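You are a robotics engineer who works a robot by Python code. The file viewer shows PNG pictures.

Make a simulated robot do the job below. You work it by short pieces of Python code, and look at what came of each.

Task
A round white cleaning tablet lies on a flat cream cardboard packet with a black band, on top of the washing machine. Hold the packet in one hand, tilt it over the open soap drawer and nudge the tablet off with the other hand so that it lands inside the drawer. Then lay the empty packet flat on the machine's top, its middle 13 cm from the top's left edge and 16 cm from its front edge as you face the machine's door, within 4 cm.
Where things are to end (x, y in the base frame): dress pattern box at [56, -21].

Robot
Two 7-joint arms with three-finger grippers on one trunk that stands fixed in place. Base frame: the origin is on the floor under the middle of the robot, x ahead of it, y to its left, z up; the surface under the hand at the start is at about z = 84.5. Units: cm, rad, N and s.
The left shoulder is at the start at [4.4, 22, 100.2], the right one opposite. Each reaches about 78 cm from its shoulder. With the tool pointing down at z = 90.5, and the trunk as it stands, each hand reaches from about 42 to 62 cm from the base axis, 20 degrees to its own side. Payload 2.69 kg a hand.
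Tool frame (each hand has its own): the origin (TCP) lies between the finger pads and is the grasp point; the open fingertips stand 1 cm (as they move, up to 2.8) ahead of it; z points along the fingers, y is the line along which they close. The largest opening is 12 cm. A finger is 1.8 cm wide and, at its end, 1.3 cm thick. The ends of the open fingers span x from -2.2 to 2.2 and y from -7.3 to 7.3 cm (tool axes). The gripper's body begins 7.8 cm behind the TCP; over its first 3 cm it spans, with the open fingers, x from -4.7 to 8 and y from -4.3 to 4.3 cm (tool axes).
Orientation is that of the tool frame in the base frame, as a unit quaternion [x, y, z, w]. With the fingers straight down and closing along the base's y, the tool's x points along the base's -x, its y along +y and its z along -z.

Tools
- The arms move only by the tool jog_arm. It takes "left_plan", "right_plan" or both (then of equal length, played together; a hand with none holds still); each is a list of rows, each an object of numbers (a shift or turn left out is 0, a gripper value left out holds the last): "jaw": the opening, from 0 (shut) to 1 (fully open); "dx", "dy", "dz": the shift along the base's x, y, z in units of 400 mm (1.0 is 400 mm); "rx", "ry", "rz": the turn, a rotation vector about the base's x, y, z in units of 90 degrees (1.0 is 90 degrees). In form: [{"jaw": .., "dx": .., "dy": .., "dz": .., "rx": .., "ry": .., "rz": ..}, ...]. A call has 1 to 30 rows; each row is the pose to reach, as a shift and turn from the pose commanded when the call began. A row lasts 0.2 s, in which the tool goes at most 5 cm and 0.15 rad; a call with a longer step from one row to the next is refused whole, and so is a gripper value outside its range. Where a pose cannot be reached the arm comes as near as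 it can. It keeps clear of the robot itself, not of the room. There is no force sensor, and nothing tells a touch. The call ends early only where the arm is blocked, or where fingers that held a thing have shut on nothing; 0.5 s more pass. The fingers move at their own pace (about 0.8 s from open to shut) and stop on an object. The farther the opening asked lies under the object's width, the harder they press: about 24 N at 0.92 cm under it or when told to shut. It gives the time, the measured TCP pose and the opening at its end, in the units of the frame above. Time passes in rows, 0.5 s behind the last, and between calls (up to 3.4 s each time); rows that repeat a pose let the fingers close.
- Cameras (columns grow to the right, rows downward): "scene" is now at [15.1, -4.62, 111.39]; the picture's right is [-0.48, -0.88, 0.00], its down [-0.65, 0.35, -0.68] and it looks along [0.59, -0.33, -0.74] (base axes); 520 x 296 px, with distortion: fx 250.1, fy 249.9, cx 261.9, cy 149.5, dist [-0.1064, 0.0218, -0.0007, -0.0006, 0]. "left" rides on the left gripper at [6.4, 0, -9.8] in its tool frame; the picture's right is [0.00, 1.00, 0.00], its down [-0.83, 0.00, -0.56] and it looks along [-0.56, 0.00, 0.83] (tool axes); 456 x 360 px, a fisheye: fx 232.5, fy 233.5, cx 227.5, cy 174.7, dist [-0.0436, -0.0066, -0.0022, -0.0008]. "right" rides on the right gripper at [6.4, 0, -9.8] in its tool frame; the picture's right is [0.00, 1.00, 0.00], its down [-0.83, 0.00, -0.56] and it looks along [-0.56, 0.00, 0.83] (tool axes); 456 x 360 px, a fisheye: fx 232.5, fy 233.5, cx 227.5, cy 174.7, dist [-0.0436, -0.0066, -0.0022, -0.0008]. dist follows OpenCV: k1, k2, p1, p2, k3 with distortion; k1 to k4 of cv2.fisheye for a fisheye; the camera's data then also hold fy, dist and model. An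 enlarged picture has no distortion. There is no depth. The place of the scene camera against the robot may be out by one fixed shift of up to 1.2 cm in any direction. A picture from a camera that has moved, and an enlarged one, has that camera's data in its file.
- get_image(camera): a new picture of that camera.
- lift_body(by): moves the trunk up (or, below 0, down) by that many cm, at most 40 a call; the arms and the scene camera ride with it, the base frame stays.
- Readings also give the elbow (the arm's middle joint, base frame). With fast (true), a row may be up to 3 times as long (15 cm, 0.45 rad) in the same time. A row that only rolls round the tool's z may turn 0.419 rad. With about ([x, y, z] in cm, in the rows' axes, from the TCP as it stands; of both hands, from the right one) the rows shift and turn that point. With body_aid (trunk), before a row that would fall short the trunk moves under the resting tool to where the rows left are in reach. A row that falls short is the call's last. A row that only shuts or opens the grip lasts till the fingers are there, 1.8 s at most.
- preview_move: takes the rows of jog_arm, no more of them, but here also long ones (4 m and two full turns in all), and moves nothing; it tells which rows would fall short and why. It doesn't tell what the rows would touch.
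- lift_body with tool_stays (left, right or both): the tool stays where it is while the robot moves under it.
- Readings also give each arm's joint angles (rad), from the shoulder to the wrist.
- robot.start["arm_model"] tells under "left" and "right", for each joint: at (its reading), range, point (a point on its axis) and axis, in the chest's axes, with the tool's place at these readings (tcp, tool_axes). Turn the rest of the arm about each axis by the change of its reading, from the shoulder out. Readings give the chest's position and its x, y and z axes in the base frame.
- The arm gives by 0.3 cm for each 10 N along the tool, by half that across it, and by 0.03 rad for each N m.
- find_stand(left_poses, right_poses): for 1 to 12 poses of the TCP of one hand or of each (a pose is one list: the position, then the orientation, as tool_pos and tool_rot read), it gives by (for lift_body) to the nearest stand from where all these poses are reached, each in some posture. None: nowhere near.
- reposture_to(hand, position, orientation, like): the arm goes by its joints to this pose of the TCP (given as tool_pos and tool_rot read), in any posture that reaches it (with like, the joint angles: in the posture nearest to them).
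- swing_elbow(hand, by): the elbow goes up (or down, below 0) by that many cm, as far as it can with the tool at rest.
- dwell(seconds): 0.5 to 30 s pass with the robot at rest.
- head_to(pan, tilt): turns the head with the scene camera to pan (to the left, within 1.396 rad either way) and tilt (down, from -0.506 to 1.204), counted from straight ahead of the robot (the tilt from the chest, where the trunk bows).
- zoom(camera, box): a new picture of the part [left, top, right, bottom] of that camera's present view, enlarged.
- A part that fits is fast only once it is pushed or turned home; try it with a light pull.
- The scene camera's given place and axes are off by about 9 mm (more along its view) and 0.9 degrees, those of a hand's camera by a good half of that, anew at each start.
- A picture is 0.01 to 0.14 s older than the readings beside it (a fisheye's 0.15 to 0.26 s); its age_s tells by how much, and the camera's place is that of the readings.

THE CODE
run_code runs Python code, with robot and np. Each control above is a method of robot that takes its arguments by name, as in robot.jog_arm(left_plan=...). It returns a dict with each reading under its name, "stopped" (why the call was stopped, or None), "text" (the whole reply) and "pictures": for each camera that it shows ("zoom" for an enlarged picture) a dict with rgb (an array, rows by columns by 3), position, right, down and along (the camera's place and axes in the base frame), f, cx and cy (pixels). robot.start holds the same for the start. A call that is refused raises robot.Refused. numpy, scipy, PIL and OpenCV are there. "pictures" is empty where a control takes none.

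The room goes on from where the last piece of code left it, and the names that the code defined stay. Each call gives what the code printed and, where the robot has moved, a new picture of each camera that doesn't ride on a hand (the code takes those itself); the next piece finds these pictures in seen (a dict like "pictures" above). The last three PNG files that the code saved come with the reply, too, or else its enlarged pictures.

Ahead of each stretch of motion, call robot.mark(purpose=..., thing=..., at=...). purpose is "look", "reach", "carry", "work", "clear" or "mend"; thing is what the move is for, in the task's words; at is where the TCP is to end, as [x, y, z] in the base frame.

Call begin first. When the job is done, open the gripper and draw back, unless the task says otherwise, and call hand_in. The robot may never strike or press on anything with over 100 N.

Request:
begin()

```text
The code runs in /workdir/runs/start0.
time_s: 0.0
left_tool_pos: [34.23, -4.12, 106.07]
left_tool_rot: [0.0, 1.0, 0.0, 0.001]
left_width: 12.01
left_joint angles: [2.96, -0.007, 1.22, 1.271, -0.541, -1.632, 1.121]
left_elbow: [21.06, 19.29, 124.13]
right_tool_pos: [38.61, -40.83, 106.34]
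right_tool_rot: [0.0, 1.0, 0.0, 0.001]
right_width: 11.96
right_joint angles: [2.96, -0.141, -1.082, 1.292, 0.574, -1.651, -0.934]
right_elbow: [21.45, -20.28, 124.06]
trunk travel left (down, up): [-37.0, 6.8]
chest position: [2.55, 0.07, 101.01]
chest axes: [[0.9214, 0.0, -0.3886], [0.0, 1.0, 0.0], [0.3886, 0.0, 0.9214]]
head pan, tilt: [-0.501, 0.826]
at 0 s; pictures: scene
```

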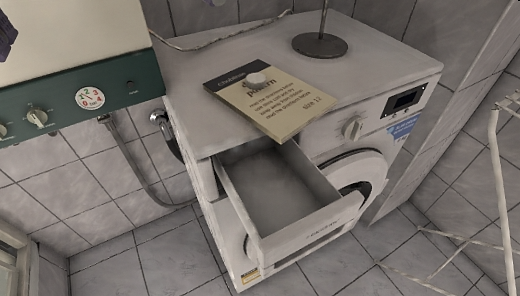

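```python
import json
s=robot.start
for k,v in s.items():
    if k not in('pictures',): print(k, v)
p=s['pictures']['scene']
print({k:v for k,v in p.items() if k!='rgb'})
from PIL import Image
def save(r,name,cam=None,scale=1):
    pics=r['pictures'] if 'pictures' in r else r
    if cam is None: cam=list(pics.keys())[0]
    im=Image.fromarray(pics[cam]['rgb'])
    if scale!=1: im=im.resize((int(im.width*scale),int(im.height*scale)),Image.LANCZOS)
    im.save(name); return pics[cam]
S0=save(robot.get_image(camera='scene'),'s0.png',scale=3)
L0=save(robot.get_image(camera='left'),'l0.png',scale=2)
R0=save(robot.get_image(camera='right'),'r0.png',scale=2)
for q in (S0,L0,R0): print({k:v for k,v in q.items() if k!='rgb'})
```

```text
stopped None
text time_s: 0.0
left_tool_pos: [34.23, -4.12, 106.07]
left_tool_rot: [0.0, 1.0, 0.0, 0.001]
left_width: 12.01
left_joint angles: [2.96, -0.007, 1.22, 1.271, -0.541, -1.632, 1.121]
left_elbow: [21.06, 19.29, 124.13]
right_tool_pos: [38.61, -40.83, 106.34]
right_tool_rot: [0.0, 1.0, 0.0, 0.001]
right_width: 11.96
right_joint angles: [2.96, -0.141, -1.082, 1.292, 0.574, -1.651, -0.934]
right_elbow: [21.45, -20.28, 124.06]
trunk travel left (down, up): [-37.0, 6.8]
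chest position: [2.55, 0.07, 101.01]
chest axes: [[0.9214, 0.0, -0.3886], [0.0, 1.0, 0.0], [0.3886, 0.0, 0.9214]]
head pan, tilt: [-0.501, 0.826]
time_s 0.0
left_tool_pos [34.23, -4.12, 106.07]
left_tool_rot [0.0, 1.0, 0.0, 0.001]
left_width 12.01
left_joint angles [2.96, -0.007, 1.22, 1.271, -0.541, -1.632, 1.121]
left_elbow [21.06, 19.29, 124.13]
right_tool_pos [38.61, -40.83, 106.34]
right_tool_rot [0.0, 1.0, 0.0, 0.001]
right_width 11.96
right_joint angles [2.96, -0.141, -1.082, 1.292, 0.574, -1.651, -0.934]
right_elbow [21.45, -20.28, 124.06]
trunk travel left (down, up) [-37.0, 6.8]
chest position [2.55, 0.07, 101.01]
chest axes [[0.9214, 0.0, -0.3886], [0.0, 1.0, 0.0], [0.3886, 0.0, 0.9214]]
head pan, tilt [-0.501, 0.826]
arm_model {'left': {'at': [2.96008, -0.00681, 1.21929, 1.27077, -0.5407, -1.63153, 1.12102], 'range': [[-1.15192, 2.96706], [-0.40143, 2.56563], [-2.56563, 2.56563], [0.03491, 2.51327], [-2.86234, 2.86234], [-2.00713, 2.00713], [-3.00197, 3.00197]], 'point': [[2.0, 15.42, 0.0], [2.0, 22.02, 0.0], [3.58, 21.96, 8.59], [8.21, 19.17, 28.45], [11.65, 12.2, 33.1], [18.52, -4.23, 37.22], [20.67, -4.23, 32.15]], 'axis': [[0.0, -1.0, 0.0], [-0.9836, 0.0, 0.1806], [-0.1806, 0.0068, -0.9835], [0.9238, 0.3444, -0.1672], [-0.3759, 0.8989, -0.2253], [-0.8295, -0.4347, -0.3507], [-0.3895, 0.0004, 0.921]], 'slides': [False, False, False, False, False, False, False], 'tcp': [27.11, -4.24, 16.92], 'tool_axes': [[-0.921, 0.0001, -0.3895], [0.0003, 1.0, -0.0003], [0.3895, -0.0004, -0.921]]}, 'right': {'at': [2.96008, -0.14207, -1.08245, 1.29172, 0.57456, -1.65073, -0.93375], 'range': [[-1.15192, 2.96706], [-0.40143, 2.56563], [-2.56563, 2.56563], [0.03491, 2.51327], [-2.86234, 2.86234], [-2.00713, 2.00713], [-3.00197, 3.00197]], 'point': [[2.0, -15.42, 0.0], [2.0,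 -22.02, 0.0], [3.56, -20.79, 8.51], [8.58, -20.37, 28.46], [13.11, -26.2, 33.7], [22.52, -40.85, 39.28], [24.66, -40.85, 34.22]], 'axis': [[0.0, -1.0, 0.0], [0.9836, 0.0, -0.1806], [0.1788, 0.1417, 0.9736], [0.8566, 0.4644, -0.2248], [0.5145, -0.8014, 0.305], [-0.74, -0.5947, -0.3141], [0.3906, 0.0002, -0.9206]], 'slides': [False, False, False, False, False, False, False], 'tcp': [31.13, -40.84, 18.99], 'tool_axes': [[-0.9206, 0.0001, -0.3906], [0.0, 1.0, 0.0002], [0.3906, 0.0002, -0.9206]]}}
{'position': array([ 15.1 ,  -4.62, 111.39]), 'right': array([-0.48  , -0.8773,  0.    ]), 'down': array([-0.6451,  0.353 , -0.6777]), 'along': array([ 0.5945, -0.3253, -0.7354]), 'f': 250.1, 'cx': 261.9, 'cy': 149.5, 'fy': 249.9, 'dist': array([-0.1064,  0.0218, -0.0007, -0.0006,  0.    ]), 'model': 'radial', 'age_s': 0.092}
{'position': array([ 15.1 ,  -4.62, 111.39]), 'right': array([-0.48  , -0.8773,  0.    ]), 'down': array([-0.6451,  0.353 , -0.6777]), 'along': array([ 0.5945, -0.3253, -0.7354]), 'f': 250.1, 'cx': 261.9, 'cy': 149.5, 'fy': 249.9, 'dist': array([-0.1064,  0.0218, -0.0007, -0.0006,  0.    ]), 'model': 'radial', 'age_s': 0.092}
{'position': array([ 27.71,  -4.23, 115.82]), 'right': array([ 0.0055,  1.    , -0.002 ]), 'down': array([ 0.8303, -0.0035,  0.5572]), 'along': array([ 0.5572, -0.0047, -0.8303]), 'f': 232.5, 'cx': 227.5, 'cy': 174.7, 'fy': 233.5, 'dist': array([-0.0436, -0.0066, -0.0022, -0.0008]), 'model': 'fisheye', 'age_s': 0.187}
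{'position': array([ 32.07, -40.83, 116.16]), 'right': array([-0.0053,  1.    , -0.0015]), 'down': array([0.8298, 0.0052, 0.5581]), 'along': array([ 0.5581,  0.0016, -0.8298]), 'f': 232.5, 'cx': 227.5, 'cy': 174.7, 'fy': 233.5, 'dist': array([-0.0436, -0.0066, -0.0022, -0.0008]), 'model': 'fisheye', 'age_s': 0.183}
at 0 s; pictures: s0.png, l0.png, r0.png
```

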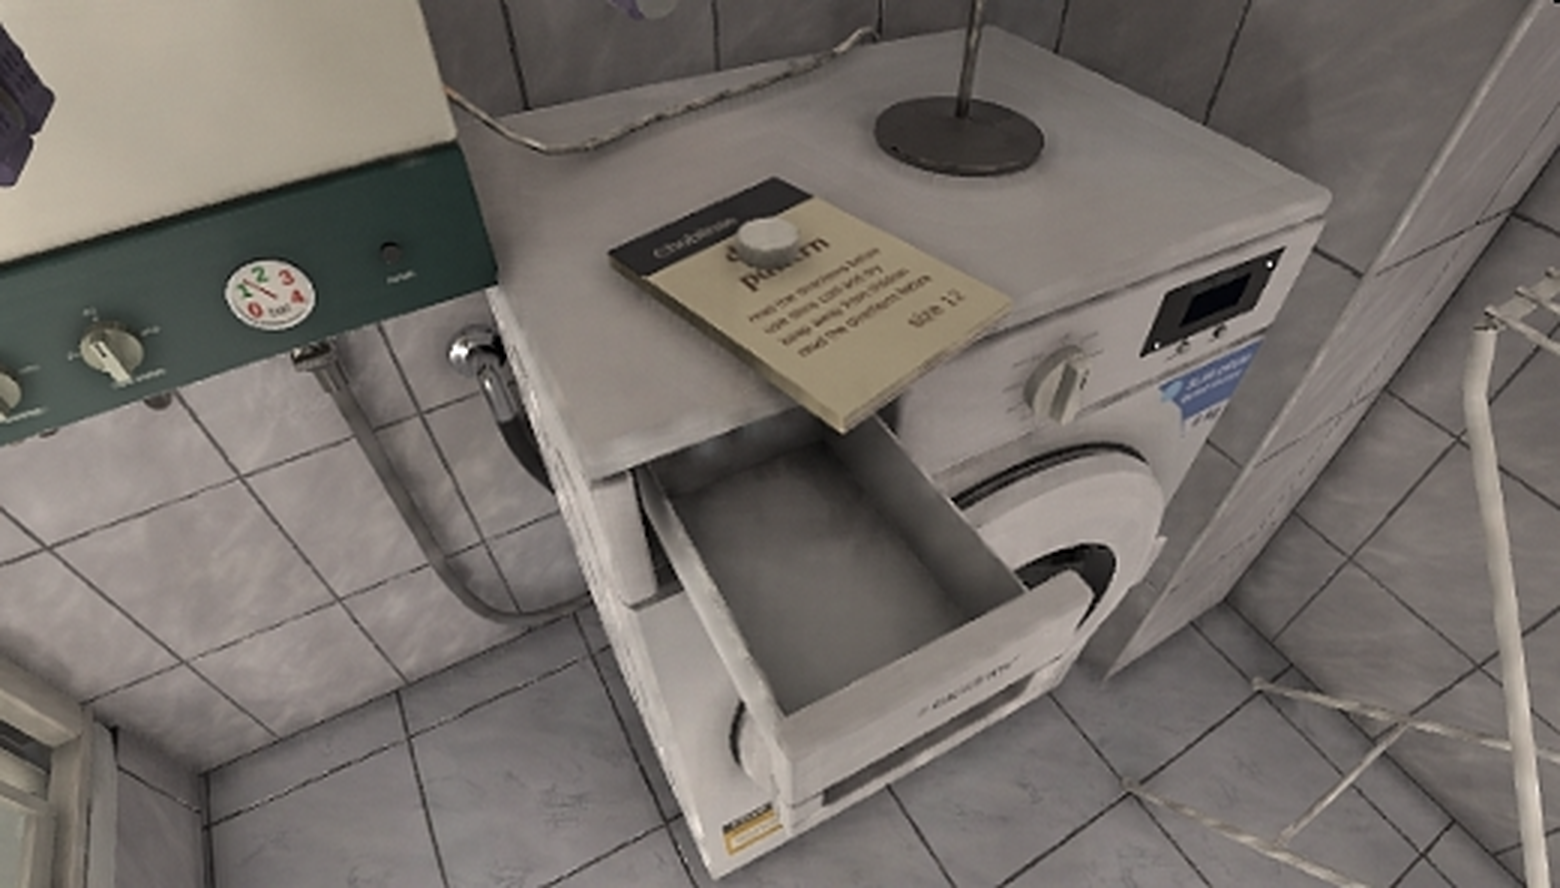

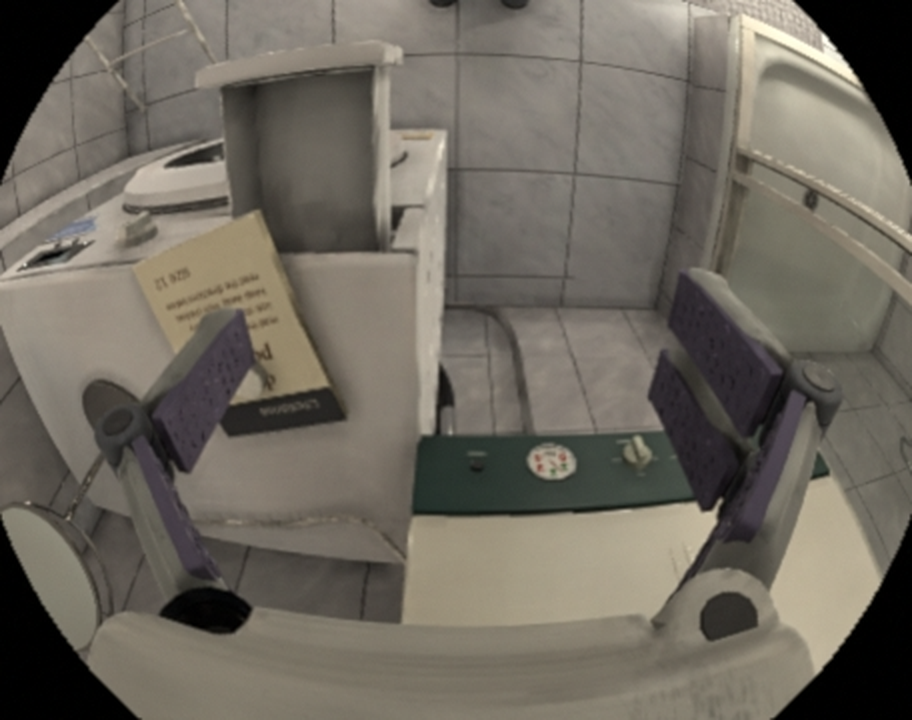

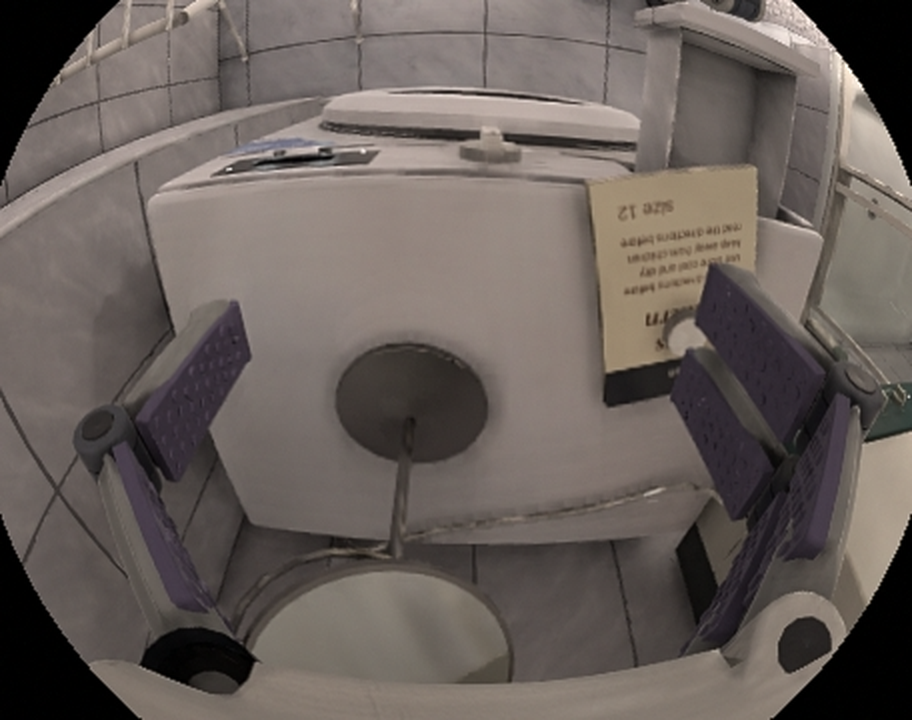

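```python
import cv2
from scipy.spatial.transform import Rotation as Rot
np.set_printoptions(precision=2,suppress=True,linewidth=150)
def ray(p,u,v):
    f=p['f'];fy=p.get('fy',f)
    K=np.array([[f,0,p['cx']],[0,fy,p['cy']],[0,0,1.]])
    pt=np.array([[[u,v]]],float)
    d=p.get('dist')
    if d is None: x,y=(u-p['cx'])/f,(v-p['cy'])/fy
    elif p.get('model')=='fisheye': x,y=cv2.fisheye.undistortPoints(pt,K,np.array(d,float))[0,0]
    else: x,y=cv2.undistortPointsIter(pt,K,np.array(d,float),None,None,(3,100,1e-9))[0,0]
    r=x*np.array(p['right'])+y*np.array(p['down'])+np.array(p['along'])
    return np.array(p['position'],float),r/np.linalg.norm(r)
def onz(p,u,v,z):
    o,d=ray(p,u,v); return o+d*(z-o[2])/d[2]
def proj(p,P):
    P=np.atleast_2d(np.array(P,float))-np.array(p['position'])
    C=np.stack([P@p['right'],P@p['down'],P@p['along']],1)
    f=p['f'];fy=p.get('fy',f)
    K=np.array([[f,0,p['cx']],[0,fy,p['cy']],[0,0,1.]])
    d=p.get('dist')
    if d is None: return np.stack([C[:,0]/C[:,2]*f+p['cx'],C[:,1]/C[:,2]*fy+p['cy']],1)
    if p.get('model')=='fisheye': return cv2.fisheye.projectPoints(C[None],np.zeros(3),np.zeros(3),K,np.array(d,float))[0][0]
    return cv2.projectPoints(C,np.zeros(3),np.zeros(3),K,np.array(d,float))[0][:,0]
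def tri(*obs):
    A=np.zeros((3,3));b=np.zeros(3);rs=[]
    for p,u,v in obs:
        o,d=ray(p,u,v);M=np.eye(3)-np.outer(d,d);A+=M;b+=M@o;rs.append((o,M))
    X=np.linalg.solve(A,b)
    return X,[round(float(np.linalg.norm(M@(X-o))),2) for o,M in rs]
def zoom(cam,box,name):
    r=robot.zoom(camera=cam,box=box); p=r['pictures']['zoom']
    Image.fromarray(p['rgb']).save(name); print(name,p['rgb'].shape,{k:v for k,v in p.items() if k!='rgb'}); return p
ZS=zoom('scene',[190,45,350,155],'zs.png')
ZL=zoom('left',[50,85,200,235],'zl.png')
ZR=zoom('right',[270,65,420,215],'zr.png')
```

```text
zs.png (295, 520, 3) {'position': array([ 15.1 ,  -4.62, 111.39]), 'right': array([-0.48, -0.88,  0.  ]), 'down': array([-0.65,  0.35, -0.68]), 'along': array([ 0.59, -0.33, -0.74]), 'f': 650.4, 'cx': 237.6, 'cy': 280.5, 'age_s': 0.092}
zl.png (456, 456, 3) {'position': array([ 27.71,  -4.23, 115.82]), 'right': array([ 0.01,  1.  , -0.  ]), 'down': array([ 0.83, -0.  ,  0.56]), 'along': array([ 0.56, -0.  , -0.83]), 'f': 463.1, 'cx': 511.0, 'cy': 274.4, 'age_s': 0.187}
zr.png (456, 456, 3) {'position': array([ 32.07, -40.83, 116.16]), 'right': array([-0.01,  1.  , -0.  ]), 'down': array([0.83, 0.01, 0.56]), 'along': array([ 0.56,  0.  , -0.83]), 'f': 384.3, 'cx': -72.1, 'cy': 330.2, 'age_s': 0.183}
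at 0 s; pictures: zs.png, zl.png, zr.png
```

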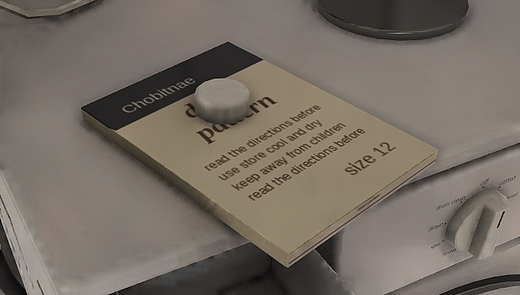

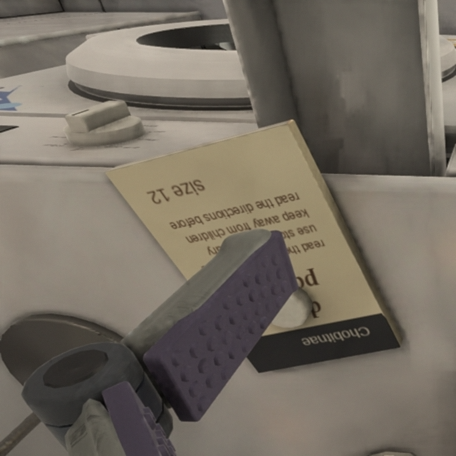

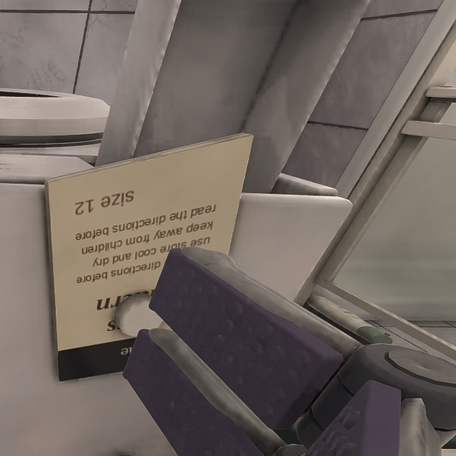

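```python
print('A',tri((ZS,288,254),(ZL,288,123),(ZR,253,137)), tri((ZL,288,123),(ZR,253,137)))
print('B',tri((ZS,438,149),(ZL,106,171),(ZR,48,181)), tri((ZL,106,171),(ZR,48,181)))
print('C',tri((ZS,228,41),(ZL,258,373),(ZR,60,381)), tri((ZL,258,373),(ZR,60,381)))
print('D',tri((ZS,82,107),(ZL,399,347)))
Z1=zoom('scene',[180,120,380,290],'z1.png')
Z2=zoom('left',[85,5,235,155],'z2.png')
Z3=zoom('right',[300,0,430,130],'z3.png')
for n,p in (('z1',Z1),('z2',Z2),('z3',Z3)):
    im=Image.fromarray(p['rgb']); im.resize((im.width*2,im.height*2),Image.LANCZOS).save(n+'.png')
```

```text
A (array([ 35.68, -18.52,  86.66]), [0.4, 0.35, 0.08]) (array([ 35.81, -18.28,  86.53]), [0.1, 0.1])
B (array([ 38.93, -31.88,  86.41]), [0.39, 0.45, 0.2]) (array([ 39.03, -31.78,  85.92]), [0.19, 0.19])
C (array([ 58.16, -27.24,  86.4 ]), [0.1, 0.15, 0.08]) (array([ 58.23, -27.21,  86.29]), [0.1, 0.1])
D (array([ 55.02, -14.09,  86.26]), [0.02, 0.02])
z1.png (295, 520, 3) {'position': array([ 15.1 ,  -4.62, 111.39]), 'right': array([-0.48, -0.88,  0.  ]), 'down': array([-0.65,  0.35, -0.68]), 'along': array([ 0.59, -0.33, -0.74]), 'f': 411.2, 'cx': 227.2, 'cy': 49.6, 'age_s': 0.092}
z2.png (456, 456, 3) {'position': array([ 27.71,  -4.23, 115.82]), 'right': array([ 0.01,  1.  , -0.  ]), 'down': array([ 0.83, -0.  ,  0.56]), 'along': array([ 0.56, -0.  , -0.83]), 'f': 407.6, 'cx': 426.3, 'cy': 490.3, 'age_s': 0.187}
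z3.png (456, 456, 3) {'position': array([ 32.07, -40.83, 116.16]), 'right': array([-0.01,  1.  , -0.  ]), 'down': array([0.83, 0.01, 0.56]), 'along': array([ 0.56,  0.  , -0.83]), 'f': 234.7, 'cx': -47.6, 'cy': 503.2, 'age_s': 0.183}
at 0 s; pictures: z1.png, z2.png, z3.png
```

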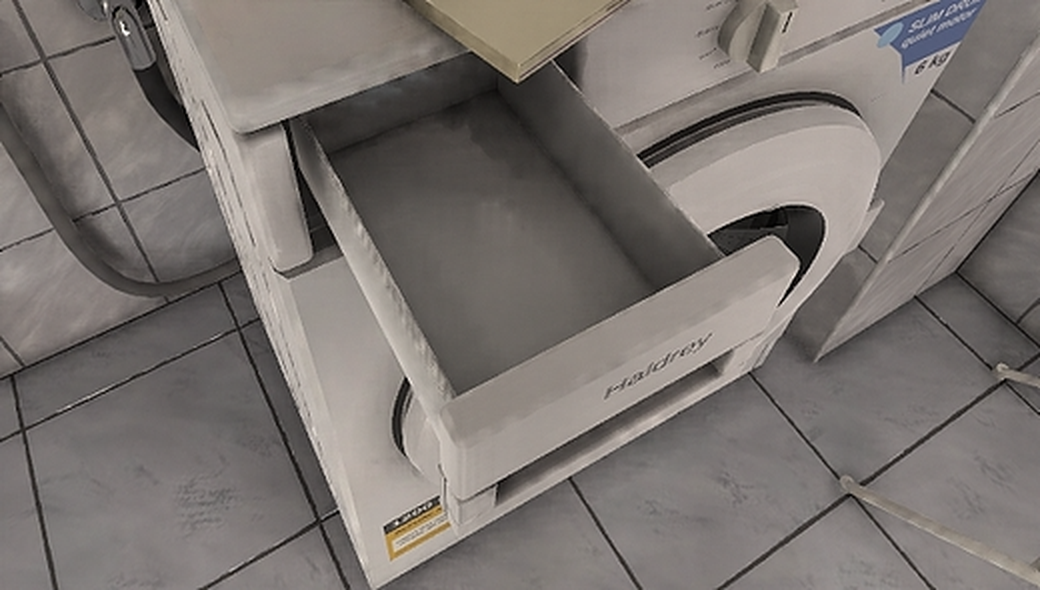

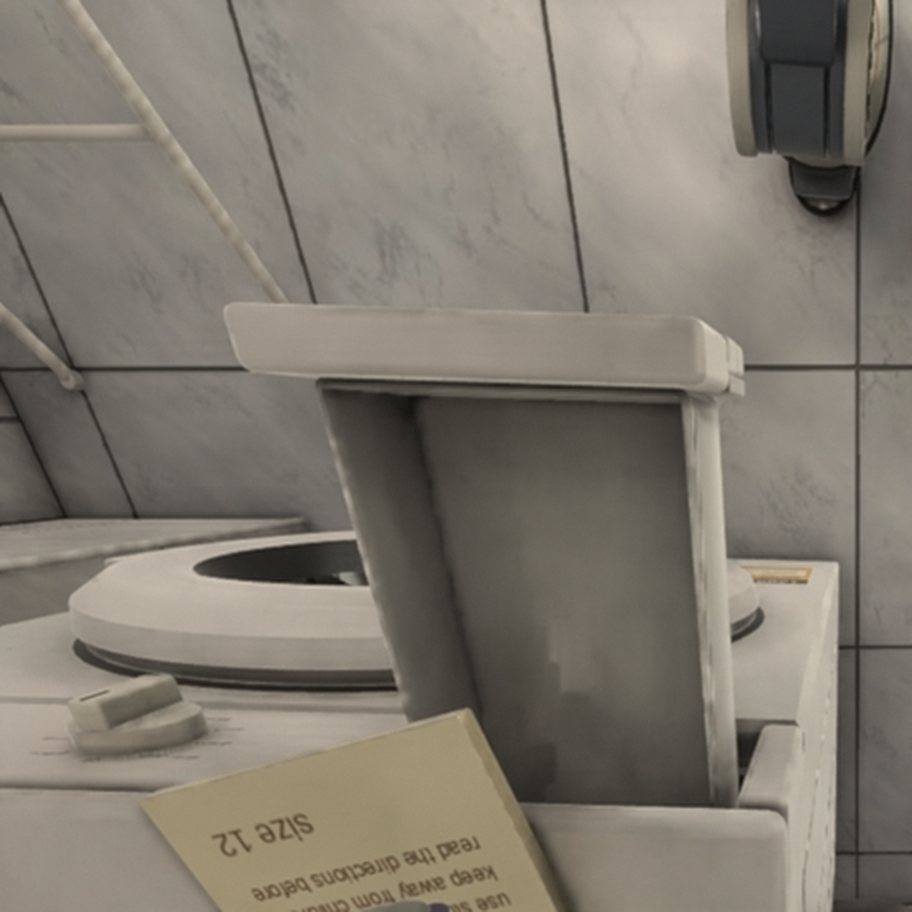

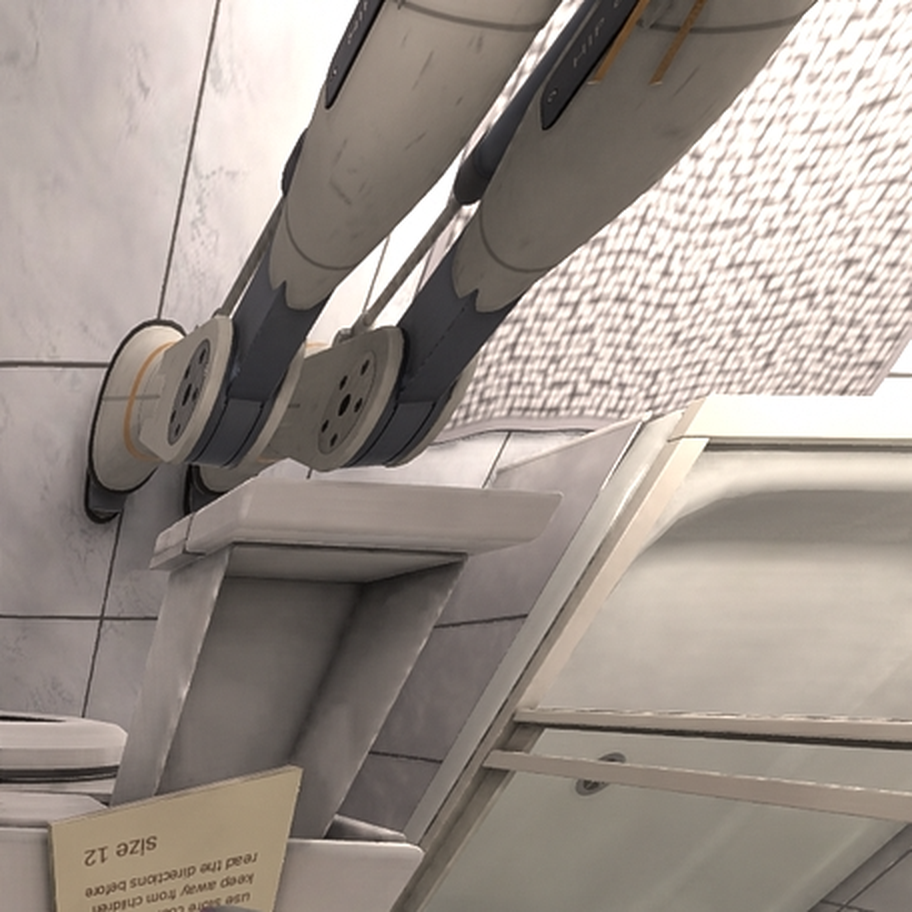

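```python
def h(p,u,v,s=2): return (p,(u+.5)/s-.5,(v+.5)/s-.5)
print('top FL corner',tri(h(Z1,236,128),h(Z2,783,813),h(Z3,420,848)))
print('drawer right wall front',tri(h(Z1,724,257),h(Z2,320,381),h(Z3,230,546)))
print('drawer left wall front',tri(h(Z1,457,395),h(Z2,686,398),h(Z3,465,556)))
print('panel top front right',tri(h(Z1,798,258),h(Z2,226,305),h(Z3,254,481)))
print('panel top front left',tri(h(Z1,455,440),h(Z2,697,319),h(Z3,561,494)))
print('panel top back right',tri(h(Z1,775,236),h(Z2,243,370),h(Z3,232,540)))
for z in (82,83,84):
    print(z,onz(*h(Z2,410,720),z),onz(*h(Z2,712,803),z),onz(*h(Z1,553,62),z),onz(*h(Z1,303,120),z))
print('floor front right',tri(h(Z2,415,402),h(Z3,226,578)))
print('top edge', onz(*h(Z2,0,790),85.3),onz(*h(Z2,530,803),85.3),onz(*h(Z2,783,813),85.3),onz(*h(Z2,780,910),85.3))
print('top FR', tri(h(S0,1330,195,3),h(R0,150,197)), onz(*h(R0,150,197),85.3))
print('top BR', tri(h(S0,990,27,3),h(R0,250,522)))
print('mirror base', tri(h(S0,962,115,3),h(R0,409,425)))
print('mirror stem top', tri(h(L0,68,520),h(R0,396,555)))
print('boiler front-right-bottom', tri(h(S0,497,283,3),h(L0,418,437)))
print('boiler green top', tri(h(S0,457,141,3),h(L0,412,514)))
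print('knob', tri(h(S0,1070,385,3),h(L0,138,220),h(R0,490,138)))
print('tablet', tri((ZS,222,91),(ZL,290,308),(ZR,140,316)), onz(ZS,222,91,88))
```

```text
top FL corner (array([40.28, -7.26, 84.62]), [0.4, 0.16, 0.26])
drawer right wall front (array([ 25.84, -23.2 ,  81.13]), [0.44, 0.58, 0.42])
drawer left wall front (array([ 26.22, -10.46,  81.28]), [0.33, 0.58, 0.41])
panel top front right (array([ 23.89, -24.2 ,  83.39]), [0.48, 0.65, 0.26])
panel top front left (array([24.28, -9.33, 83.45]), [0.28, 0.49, 0.28])
panel top back right (array([ 25.53, -24.42,  83.02]), [0.63, 0.51, 0.15])
82 [ 37.39 -22.59  82.  ] [ 41.03 -10.52  82.  ] [ 38.75 -23.24  82.  ] [ 41.17 -10.66  82.  ]
83 [ 37.1  -22.05  83.  ] [ 40.64 -10.33  83.  ] [ 37.95 -22.6   83.  ] [ 40.29 -10.45  83.  ]
84 [ 36.81 -21.51  84.  ] [ 40.24 -10.15  84.  ] [ 37.14 -21.97  84.  ] [ 39.4  -10.25  84.  ]
floor front right (array([ 26.39, -21.17,  77.44]), [0.21, 0.21])
top edge [ 39.07 -37.66  85.3 ] [ 39.7  -17.07  85.3 ] [40.16 -7.14 85.3 ] [44.53 -7.5  85.3 ]
top FR (array([ 38.68, -64.71,  85.67]), [0.54, 0.54]) [ 38.3  -65.29  85.3 ]
top BR (array([ 83.37, -68.78,  83.41]), [0.53, 0.53])
mirror base (array([ 59.58, -44.73,  86.95]), [0.05, 0.05])
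mirror stem top (array([ 59.49, -44.72,  99.93]), [0.07, 0.07])
boiler front-right-bottom (array([59.12, -7.76, 83.89]), [0.32, 0.32])
boiler green top (array([58.26, -7.78, 93.74]), [0.15, 0.15])
knob (array([ 37.39, -37.81,  77.98]), [0.82, 0.88, 0.34])
tablet (array([ 49.86, -22.09,  87.52]), [0.48, 0.48, 0.14]) [ 49.62 -22.32  88.  ]
at 0 s; pictures: none, as the robot has not moved
```

```python
Z4=zoom('scene',[225,60,295,100],'z4.png')
Z5=zoom('scene',[250,110,320,150],'z5.png')
Z6=zoom('left',[90,85,170,165],'z6.png')
for n,p in (('z4',Z4),('z5',Z5),('z6',Z6)):
    im=Image.fromarray(p['rgb']); im.resize((im.width*2,im.height*2),Image.LANCZOS).save(n+'.png')
```

```text
z4.png (295, 520, 3) {'position': array([ 15.1 ,  -4.62, 111.39]), 'right': array([-0.48, -0.88,  0.  ]), 'down': array([-0.65,  0.35, -0.68]), 'along': array([ 0.59, -0.33, -0.74]), 'f': 1792.3, 'cx': 273.5, 'cy': 651.4, 'age_s': 0.092}
z5.png (295, 520, 3) {'position': array([ 15.1 ,  -4.62, 111.39]), 'right': array([-0.48, -0.88,  0.  ]), 'down': array([-0.65,  0.35, -0.68]), 'along': array([ 0.59, -0.33, -0.74]), 'f': 1829.2, 'cx': 89.3, 'cy': 291.1, 'age_s': 0.092}
z6.png (456, 456, 3) {'position': array([ 27.71,  -4.23, 115.82]), 'right': array([ 0.01,  1.  , -0.  ]), 'down': array([ 0.83, -0.  ,  0.56]), 'along': array([ 0.56, -0.  , -0.83]), 'f': 935.8, 'cx': 692.7, 'cy': 472.8, 'age_s': 0.187}
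at 0 s; pictures: z4.png, z5.png, z6.png
```

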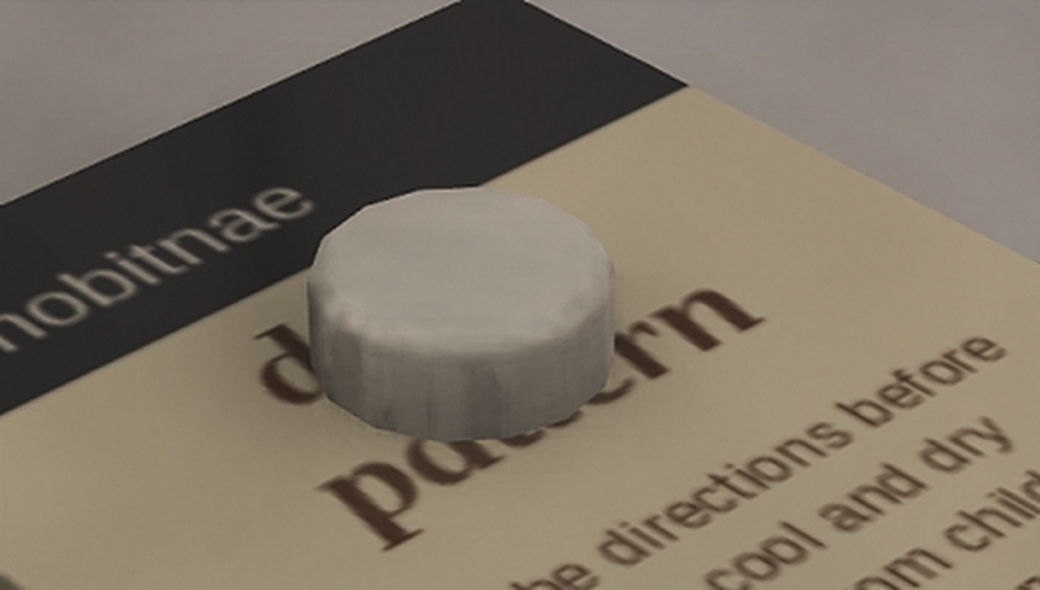

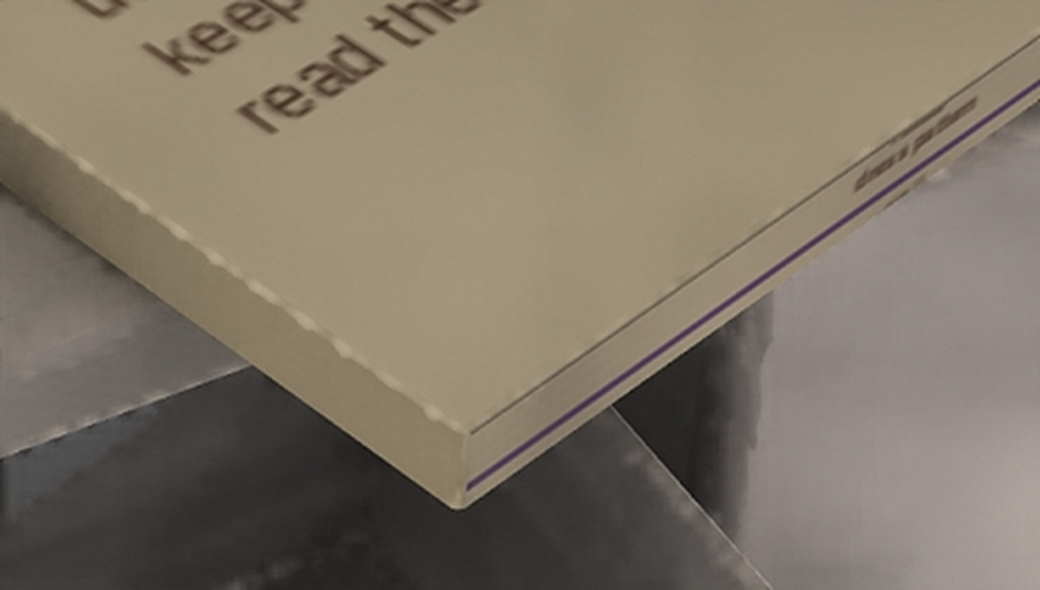

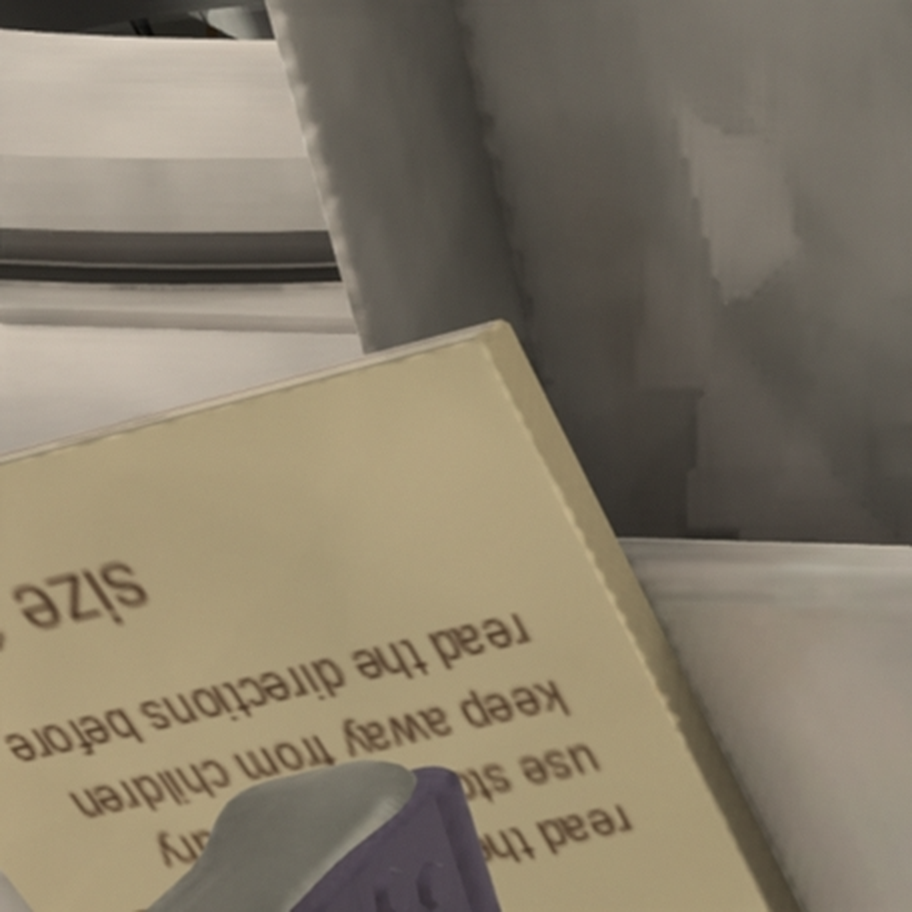

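```python
def Tpose(r,hand): return np.array(r[hand+'_tool_pos']),Rot.from_quat(r[hand+'_tool_rot']).as_matrix()
pR,RR=Tpose(s,'right')
def intool(p,u,v,xt,P=pR,R=RR):
    o,d=ray(p,u,v);o=R.T@(o-P);d=R.T@d
    return o+d*(xt-o[0])/d[0]
for n,u,v,x in [('single distal joint',97,428,.9),('single base joint',205,675,.9),('single pad tip',238,301,.9),('single pad tip far',251,356,-.9),('single pad root',137,422,.9),('single pad root far',175,482,-.9),
   ('dbl distal',855,382,2.2),('dbl base',805,645,2.8),('dbl tip',712,264,2.2),('dbl pad root',822,375,2.2),('dbl tip2',688,350,-.4),('dbl tip2 far',671,393,-2.2)]:
    print(n,intool(*h(R0,u,v),x))
# thickness
At=onz(*h(Z5,466,434),86.4); o,d=ray(*h(Z5,458,511)); t=np.linalg.norm((At-o)[:2])/np.linalg.norm(d[:2]); print(At,o+t*d)
Tb=onz(*h(Z4,465,441),86.4); o,d=ray(*h(Z4,465,345)); t=np.linalg.norm((Tb-o)[:2])/np.linalg.norm(d[:2]); print(Tb,o+t*d)
print(onz(*h(Z4,308,275),87.8),onz(*h(Z4,614,270),87.8))
print('cable',[onz(*h(S0,u,v,3),85.6) for u,v in((550,150),(640,125),(740,92),(820,60))], tri(h(S0,550,150,3),h(L0,365,521)))
AM=s['arm_model']
def fk(hand,q,cp=None,ca=None):
    m=AM[hand]; R=np.eye(3);t=np.zeros(3);pts=[]
    for i in range(7):
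        a=np.array(m['axis'][i]);a/=np.linalg.norm(a);p=np.array(m['point'][i])
        pts.append(R@p+t)
        Ri=Rot.from_rotvec(a*(q[i]-m['at'][i])).as_matrix()
        t=R@(p-Ri@p)+t;R=R@Ri
    tcp=R@np.array(m['tcp'])+t; TA=R@np.array(m['tool_axes']).T
    C=np.array(s['chest axes'] if ca is None else ca).T; c=np.array(s['chest position'] if cp is None else cp)
    return C@tcp+c,C@TA,np.array([C@p+c for p in pts])
for hd in('left','right'): print(fk(hd,s[hd+'_joint angles']))
```

```text
single distal joint [ 0.9  -7.77 -4.55]
single base joint [ 0.9  -3.15 -8.84]
single pad tip [ 0.9  -6.21  1.01]
single pad tip far [-0.9  -6.16  0.86]
single pad root [ 0.9  -6.65 -4.2 ]
single pad root far [-0.9  -6.41 -4.24]
dbl distal [ 2.2   8.56 -4.53]
dbl base [ 2.8   3.35 -9.28]
dbl tip [2.2  7.31 1.06]
dbl pad root [ 2.2   7.53 -4.23]
dbl tip2 [-0.4   6.94  0.56]
dbl tip2 far [-2.2   6.97  0.77]
[ 35.68 -19.04  86.4 ] [ 35.69 -19.03  85.32]
[ 48.31 -21.65  86.4 ] [ 48.3  -21.67  87.74]
[ 50.49 -20.66  87.8 ] [ 48.8  -23.99  87.8 ]
cable [array([ 72.3, -15.1,  85.6]), array([ 72.94, -22.76,  85.6 ]), array([ 75.04, -32.79,  85.6 ]), array([ 78.47, -42.91,  85.6 ])] (array([ 69.63, -14.52,  86.79]), [0.09, 0.09])
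(array([ 34.08,  -4.18, 106.06]), array([[-1.,  0.,  0.],
       [ 0.,  1.,  0.],
       [-0.,  0., -1.]]), array([[  4.39,  15.49, 100.23],
       [  4.39,  22.09, 100.23],
       [  9.19,  22.03, 107.53],
       [ 21.17,  19.23, 124.03],
       [ 26.14,  12.26, 126.98],
       [ 34.06,  -4.18, 128.11],
       [ 34.07,  -4.17, 122.6 ]]))
(array([ 38.59, -40.79, 106.38]), array([[-1.,  0.,  0.],
       [ 0.,  1.,  0.],
       [-0.,  0., -1.]]), array([[  4.39, -15.35, 100.23],
       [  4.39, -21.95, 100.23],
       [  9.14, -20.73, 107.47],
       [ 21.52, -20.33, 123.9 ],
       [ 27.73, -26.17, 126.96],
       [ 38.56, -40.82, 128.42],
       [ 38.56, -40.82, 122.92]]))
at 0 s; pictures: none, as the robot has not moved
```

```python
def z2(cam,box,name):
    r=robot.zoom(camera=cam,box=box); p=r['pictures']['zoom']
    im=Image.fromarray(p['rgb']); im.resize((im.width*2,im.height*2),Image.LANCZOS).save(name); return p
Z7=z2('scene',[400,60,520,160],'z7.png')
Z8=z2('right',[20,0,150,80],'z8.png')
Z9=z2('right',[100,230,290,360],'z9.png')
```

```text
at 0 s; pictures: z7.png, z8.png, z9.png
```

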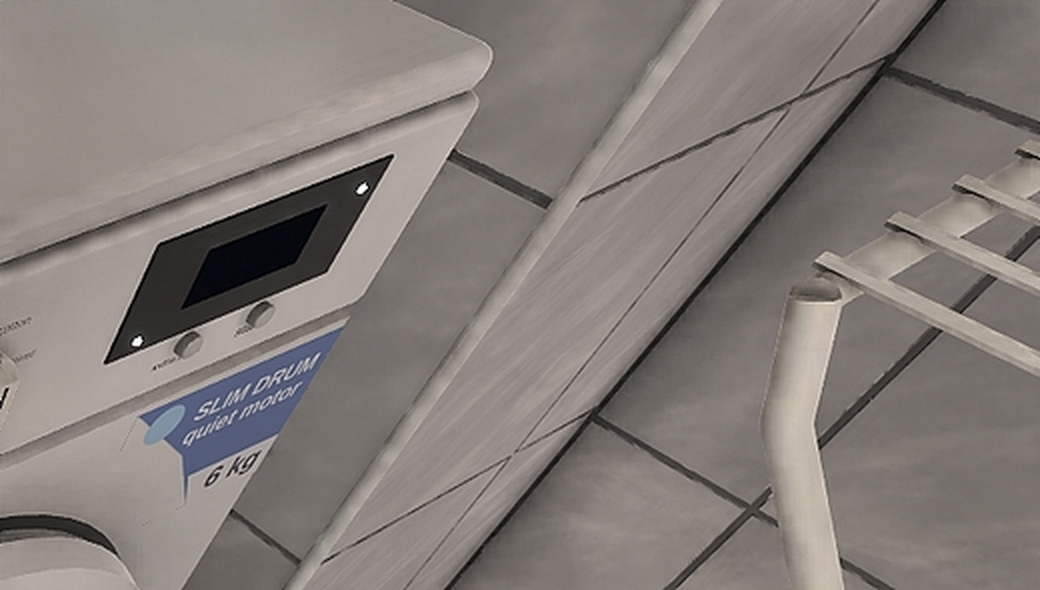

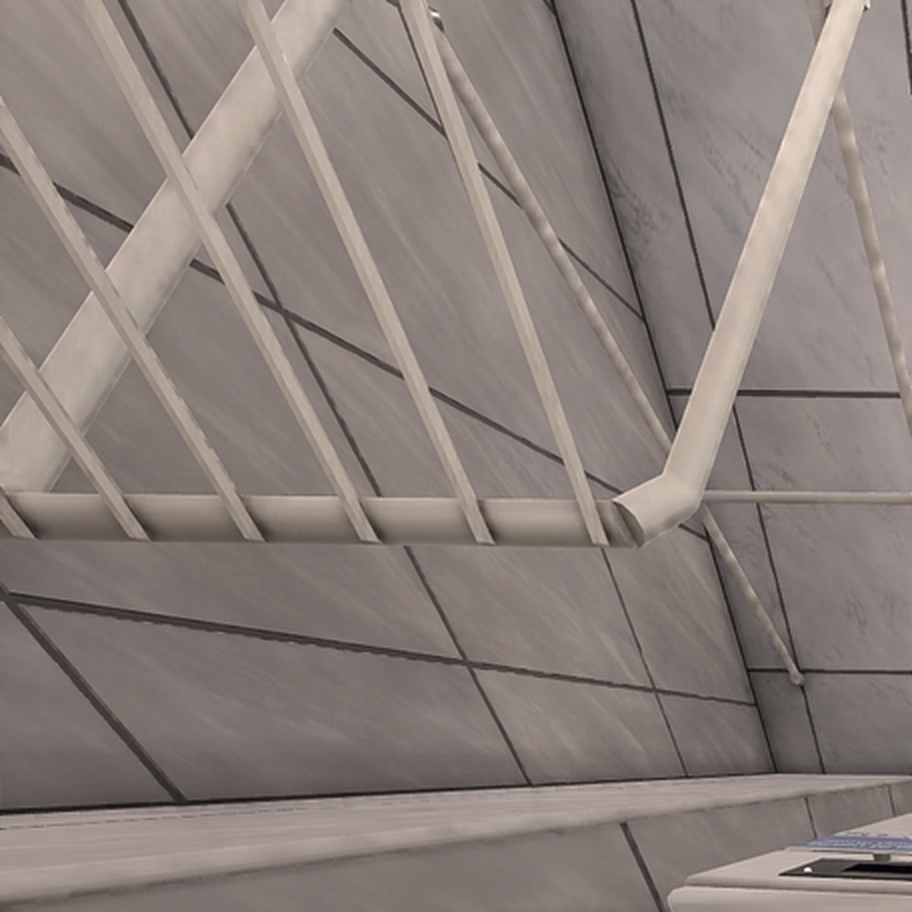

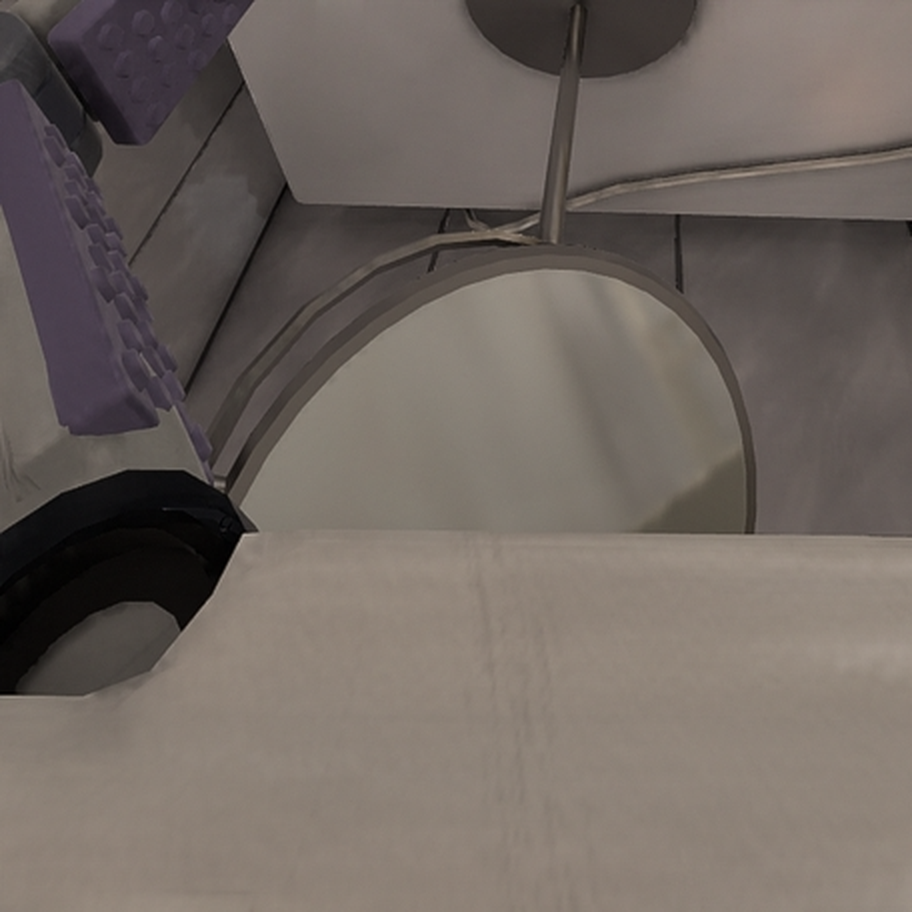

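```python
print('rack top',tri(h(Z7,814,289),h(Z8,626,522)))
print('rack knee',tri(h(Z7,790,425),h(Z8,684,495)))
print('rack rod1',tri(h(Z7,822,258),h(Z8,597,543)))
print('rack rod2',tri(h(Z7,895,218),h(Z8,485,542)))
print('rack rod3',tri(h(Z7,962,180),h(Z8,370,541)))
print('foot',onz(*h(S0,1128,787,3),0),onz(*h(S0,1257,684,3),0))
print('wall end foot',onz(*h(S0,1108,682,3),0),onz(*h(S0,1225,598,3),0))
from scipy.optimize import least_squares
def ik(hand,P,R,q0,w=0.02):
    lo,hi=np.array(AM[hand]['range']).T
    q0=np.clip(q0,lo+1e-4,hi-1e-4)
    def f(q):
        p,r,_=fk(hand,q)
        return np.r_[(p-P)/10,Rot.from_matrix(r@R.T).as_rotvec()*2,w*(q-q0)]
    o=least_squares(f,q0,bounds=(lo,hi)); return o.x,np.linalg.norm(o.fun[:6])
def Rside(yaw,pitch=0):
    z=np.array([np.cos(np.radians(yaw))*np.cos(np.radians(pitch)),np.sin(np.radians(yaw))*np.cos(np.radians(pitch)),-np.sin(np.radians(pitch))])
    x=np.cross([0,0,1],z);x/=np.linalg.norm(x);return np.stack([x,np.cross(z,x),z],1)
from scipy.spatial.transform import Slerp
def rows_from(P0,R0_,poses):
    out=[]
    for ps in poses:
        P,R=ps[0],ps[1]
        d=(np.array(P)-P0)/40; rv=Rot.from_matrix(R@R0_.T).as_rotvec()/(np.pi/2)
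        r=dict(dx=float(d[0]),dy=float(d[1]),dz=float(d[2]),rx=float(rv[0]),ry=float(rv[1]),rz=float(rv[2]))
        if len(ps)>2 and ps[2] is not None: r['jaw']=float(ps[2])
        out.append(r)
    return out
def slerp(Ra,Rb,t): return Rot.from_rotvec(Rot.from_matrix(Rb@Ra.T).as_rotvec()*t).as_matrix()@Ra
for yaw in (45,55,65):
    Rg=Rside(yaw); T=np.array([38.3,-20.5,85.8]); Pg=T-2.8*Rg[:,2]; Pp=Pg-6*Rg[:,2]+[0,0,2]
    q=np.array(s['right_joint angles']); poses=[]
    for t in np.linspace(0,1,15)[1:]:
        poses.append((pR+(Pp-pR)*t,slerp(RR,Rg,t)))
    poses+= [((Pp+Pg)/2,Rg),(Pg,Rg)]
    for P,R in poses: q,e=ik('right',P,R,q)
    print(yaw,q,e,fk('right',q)[2][[3,5]])
    print(robot.preview_move(right_plan=rows_from(pR,RR,poses))['text'])
```

```text
rack top (array([ 24.37, -60.53,  85.04]), [0.33, 0.33])
rack knee (array([ 22.26, -60.24,  80.79]), [0.17, 0.17])
rack rod1 (array([ 25.05, -61.82,  85.4 ]), [0.31, 0.31])
rack rod2 (array([ 25.06, -66.34,  85.51]), [0.31, 0.31])
rack rod3 (array([ 25.1 , -70.94,  85.6 ]), [0.34, 0.34])
foot [ 21.61 -65.52   0.  ] [ 22.45 -96.28   0.  ]
wall end foot [ 35.66 -74.8    0.  ] [  36.52 -104.75   -0.  ]
45 [ 2.64  0.62 -0.47  2.34  1.59 -1.61 -1.81] 5.599070575804041e-05 [[ 23.89 -39.94 112.57]
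 [ 20.73 -38.06  85.79]]
every row is in reach
55 [ 2.64  0.6  -0.47  2.19  1.44 -1.6  -1.65] 4.300549786185099e-05 [[ 24.2  -39.44 112.79]
 [ 24.05 -40.85  85.79]]
every row is in reach
65 [ 2.61  0.59 -0.44  2.02  1.3  -1.63 -1.51] 3.3479680554233555e-05 [[ 24.81 -39.03 112.36]
 [ 27.8  -43.01  85.79]]
every row is in reach
at 0 s; pictures: scene
```

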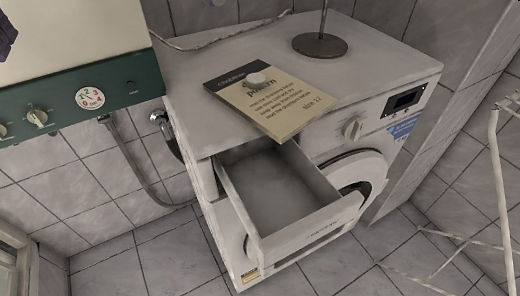

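```python
FR1=z2('right',[55,135,165,245],'f1.png')
FR2=z2('right',[315,120,425,230],'f2.png')
FR3=z2('right',[60,270,430,360],'f3.png')
```

```text
at 0 s; pictures: f1.png, f2.png, f3.png
```

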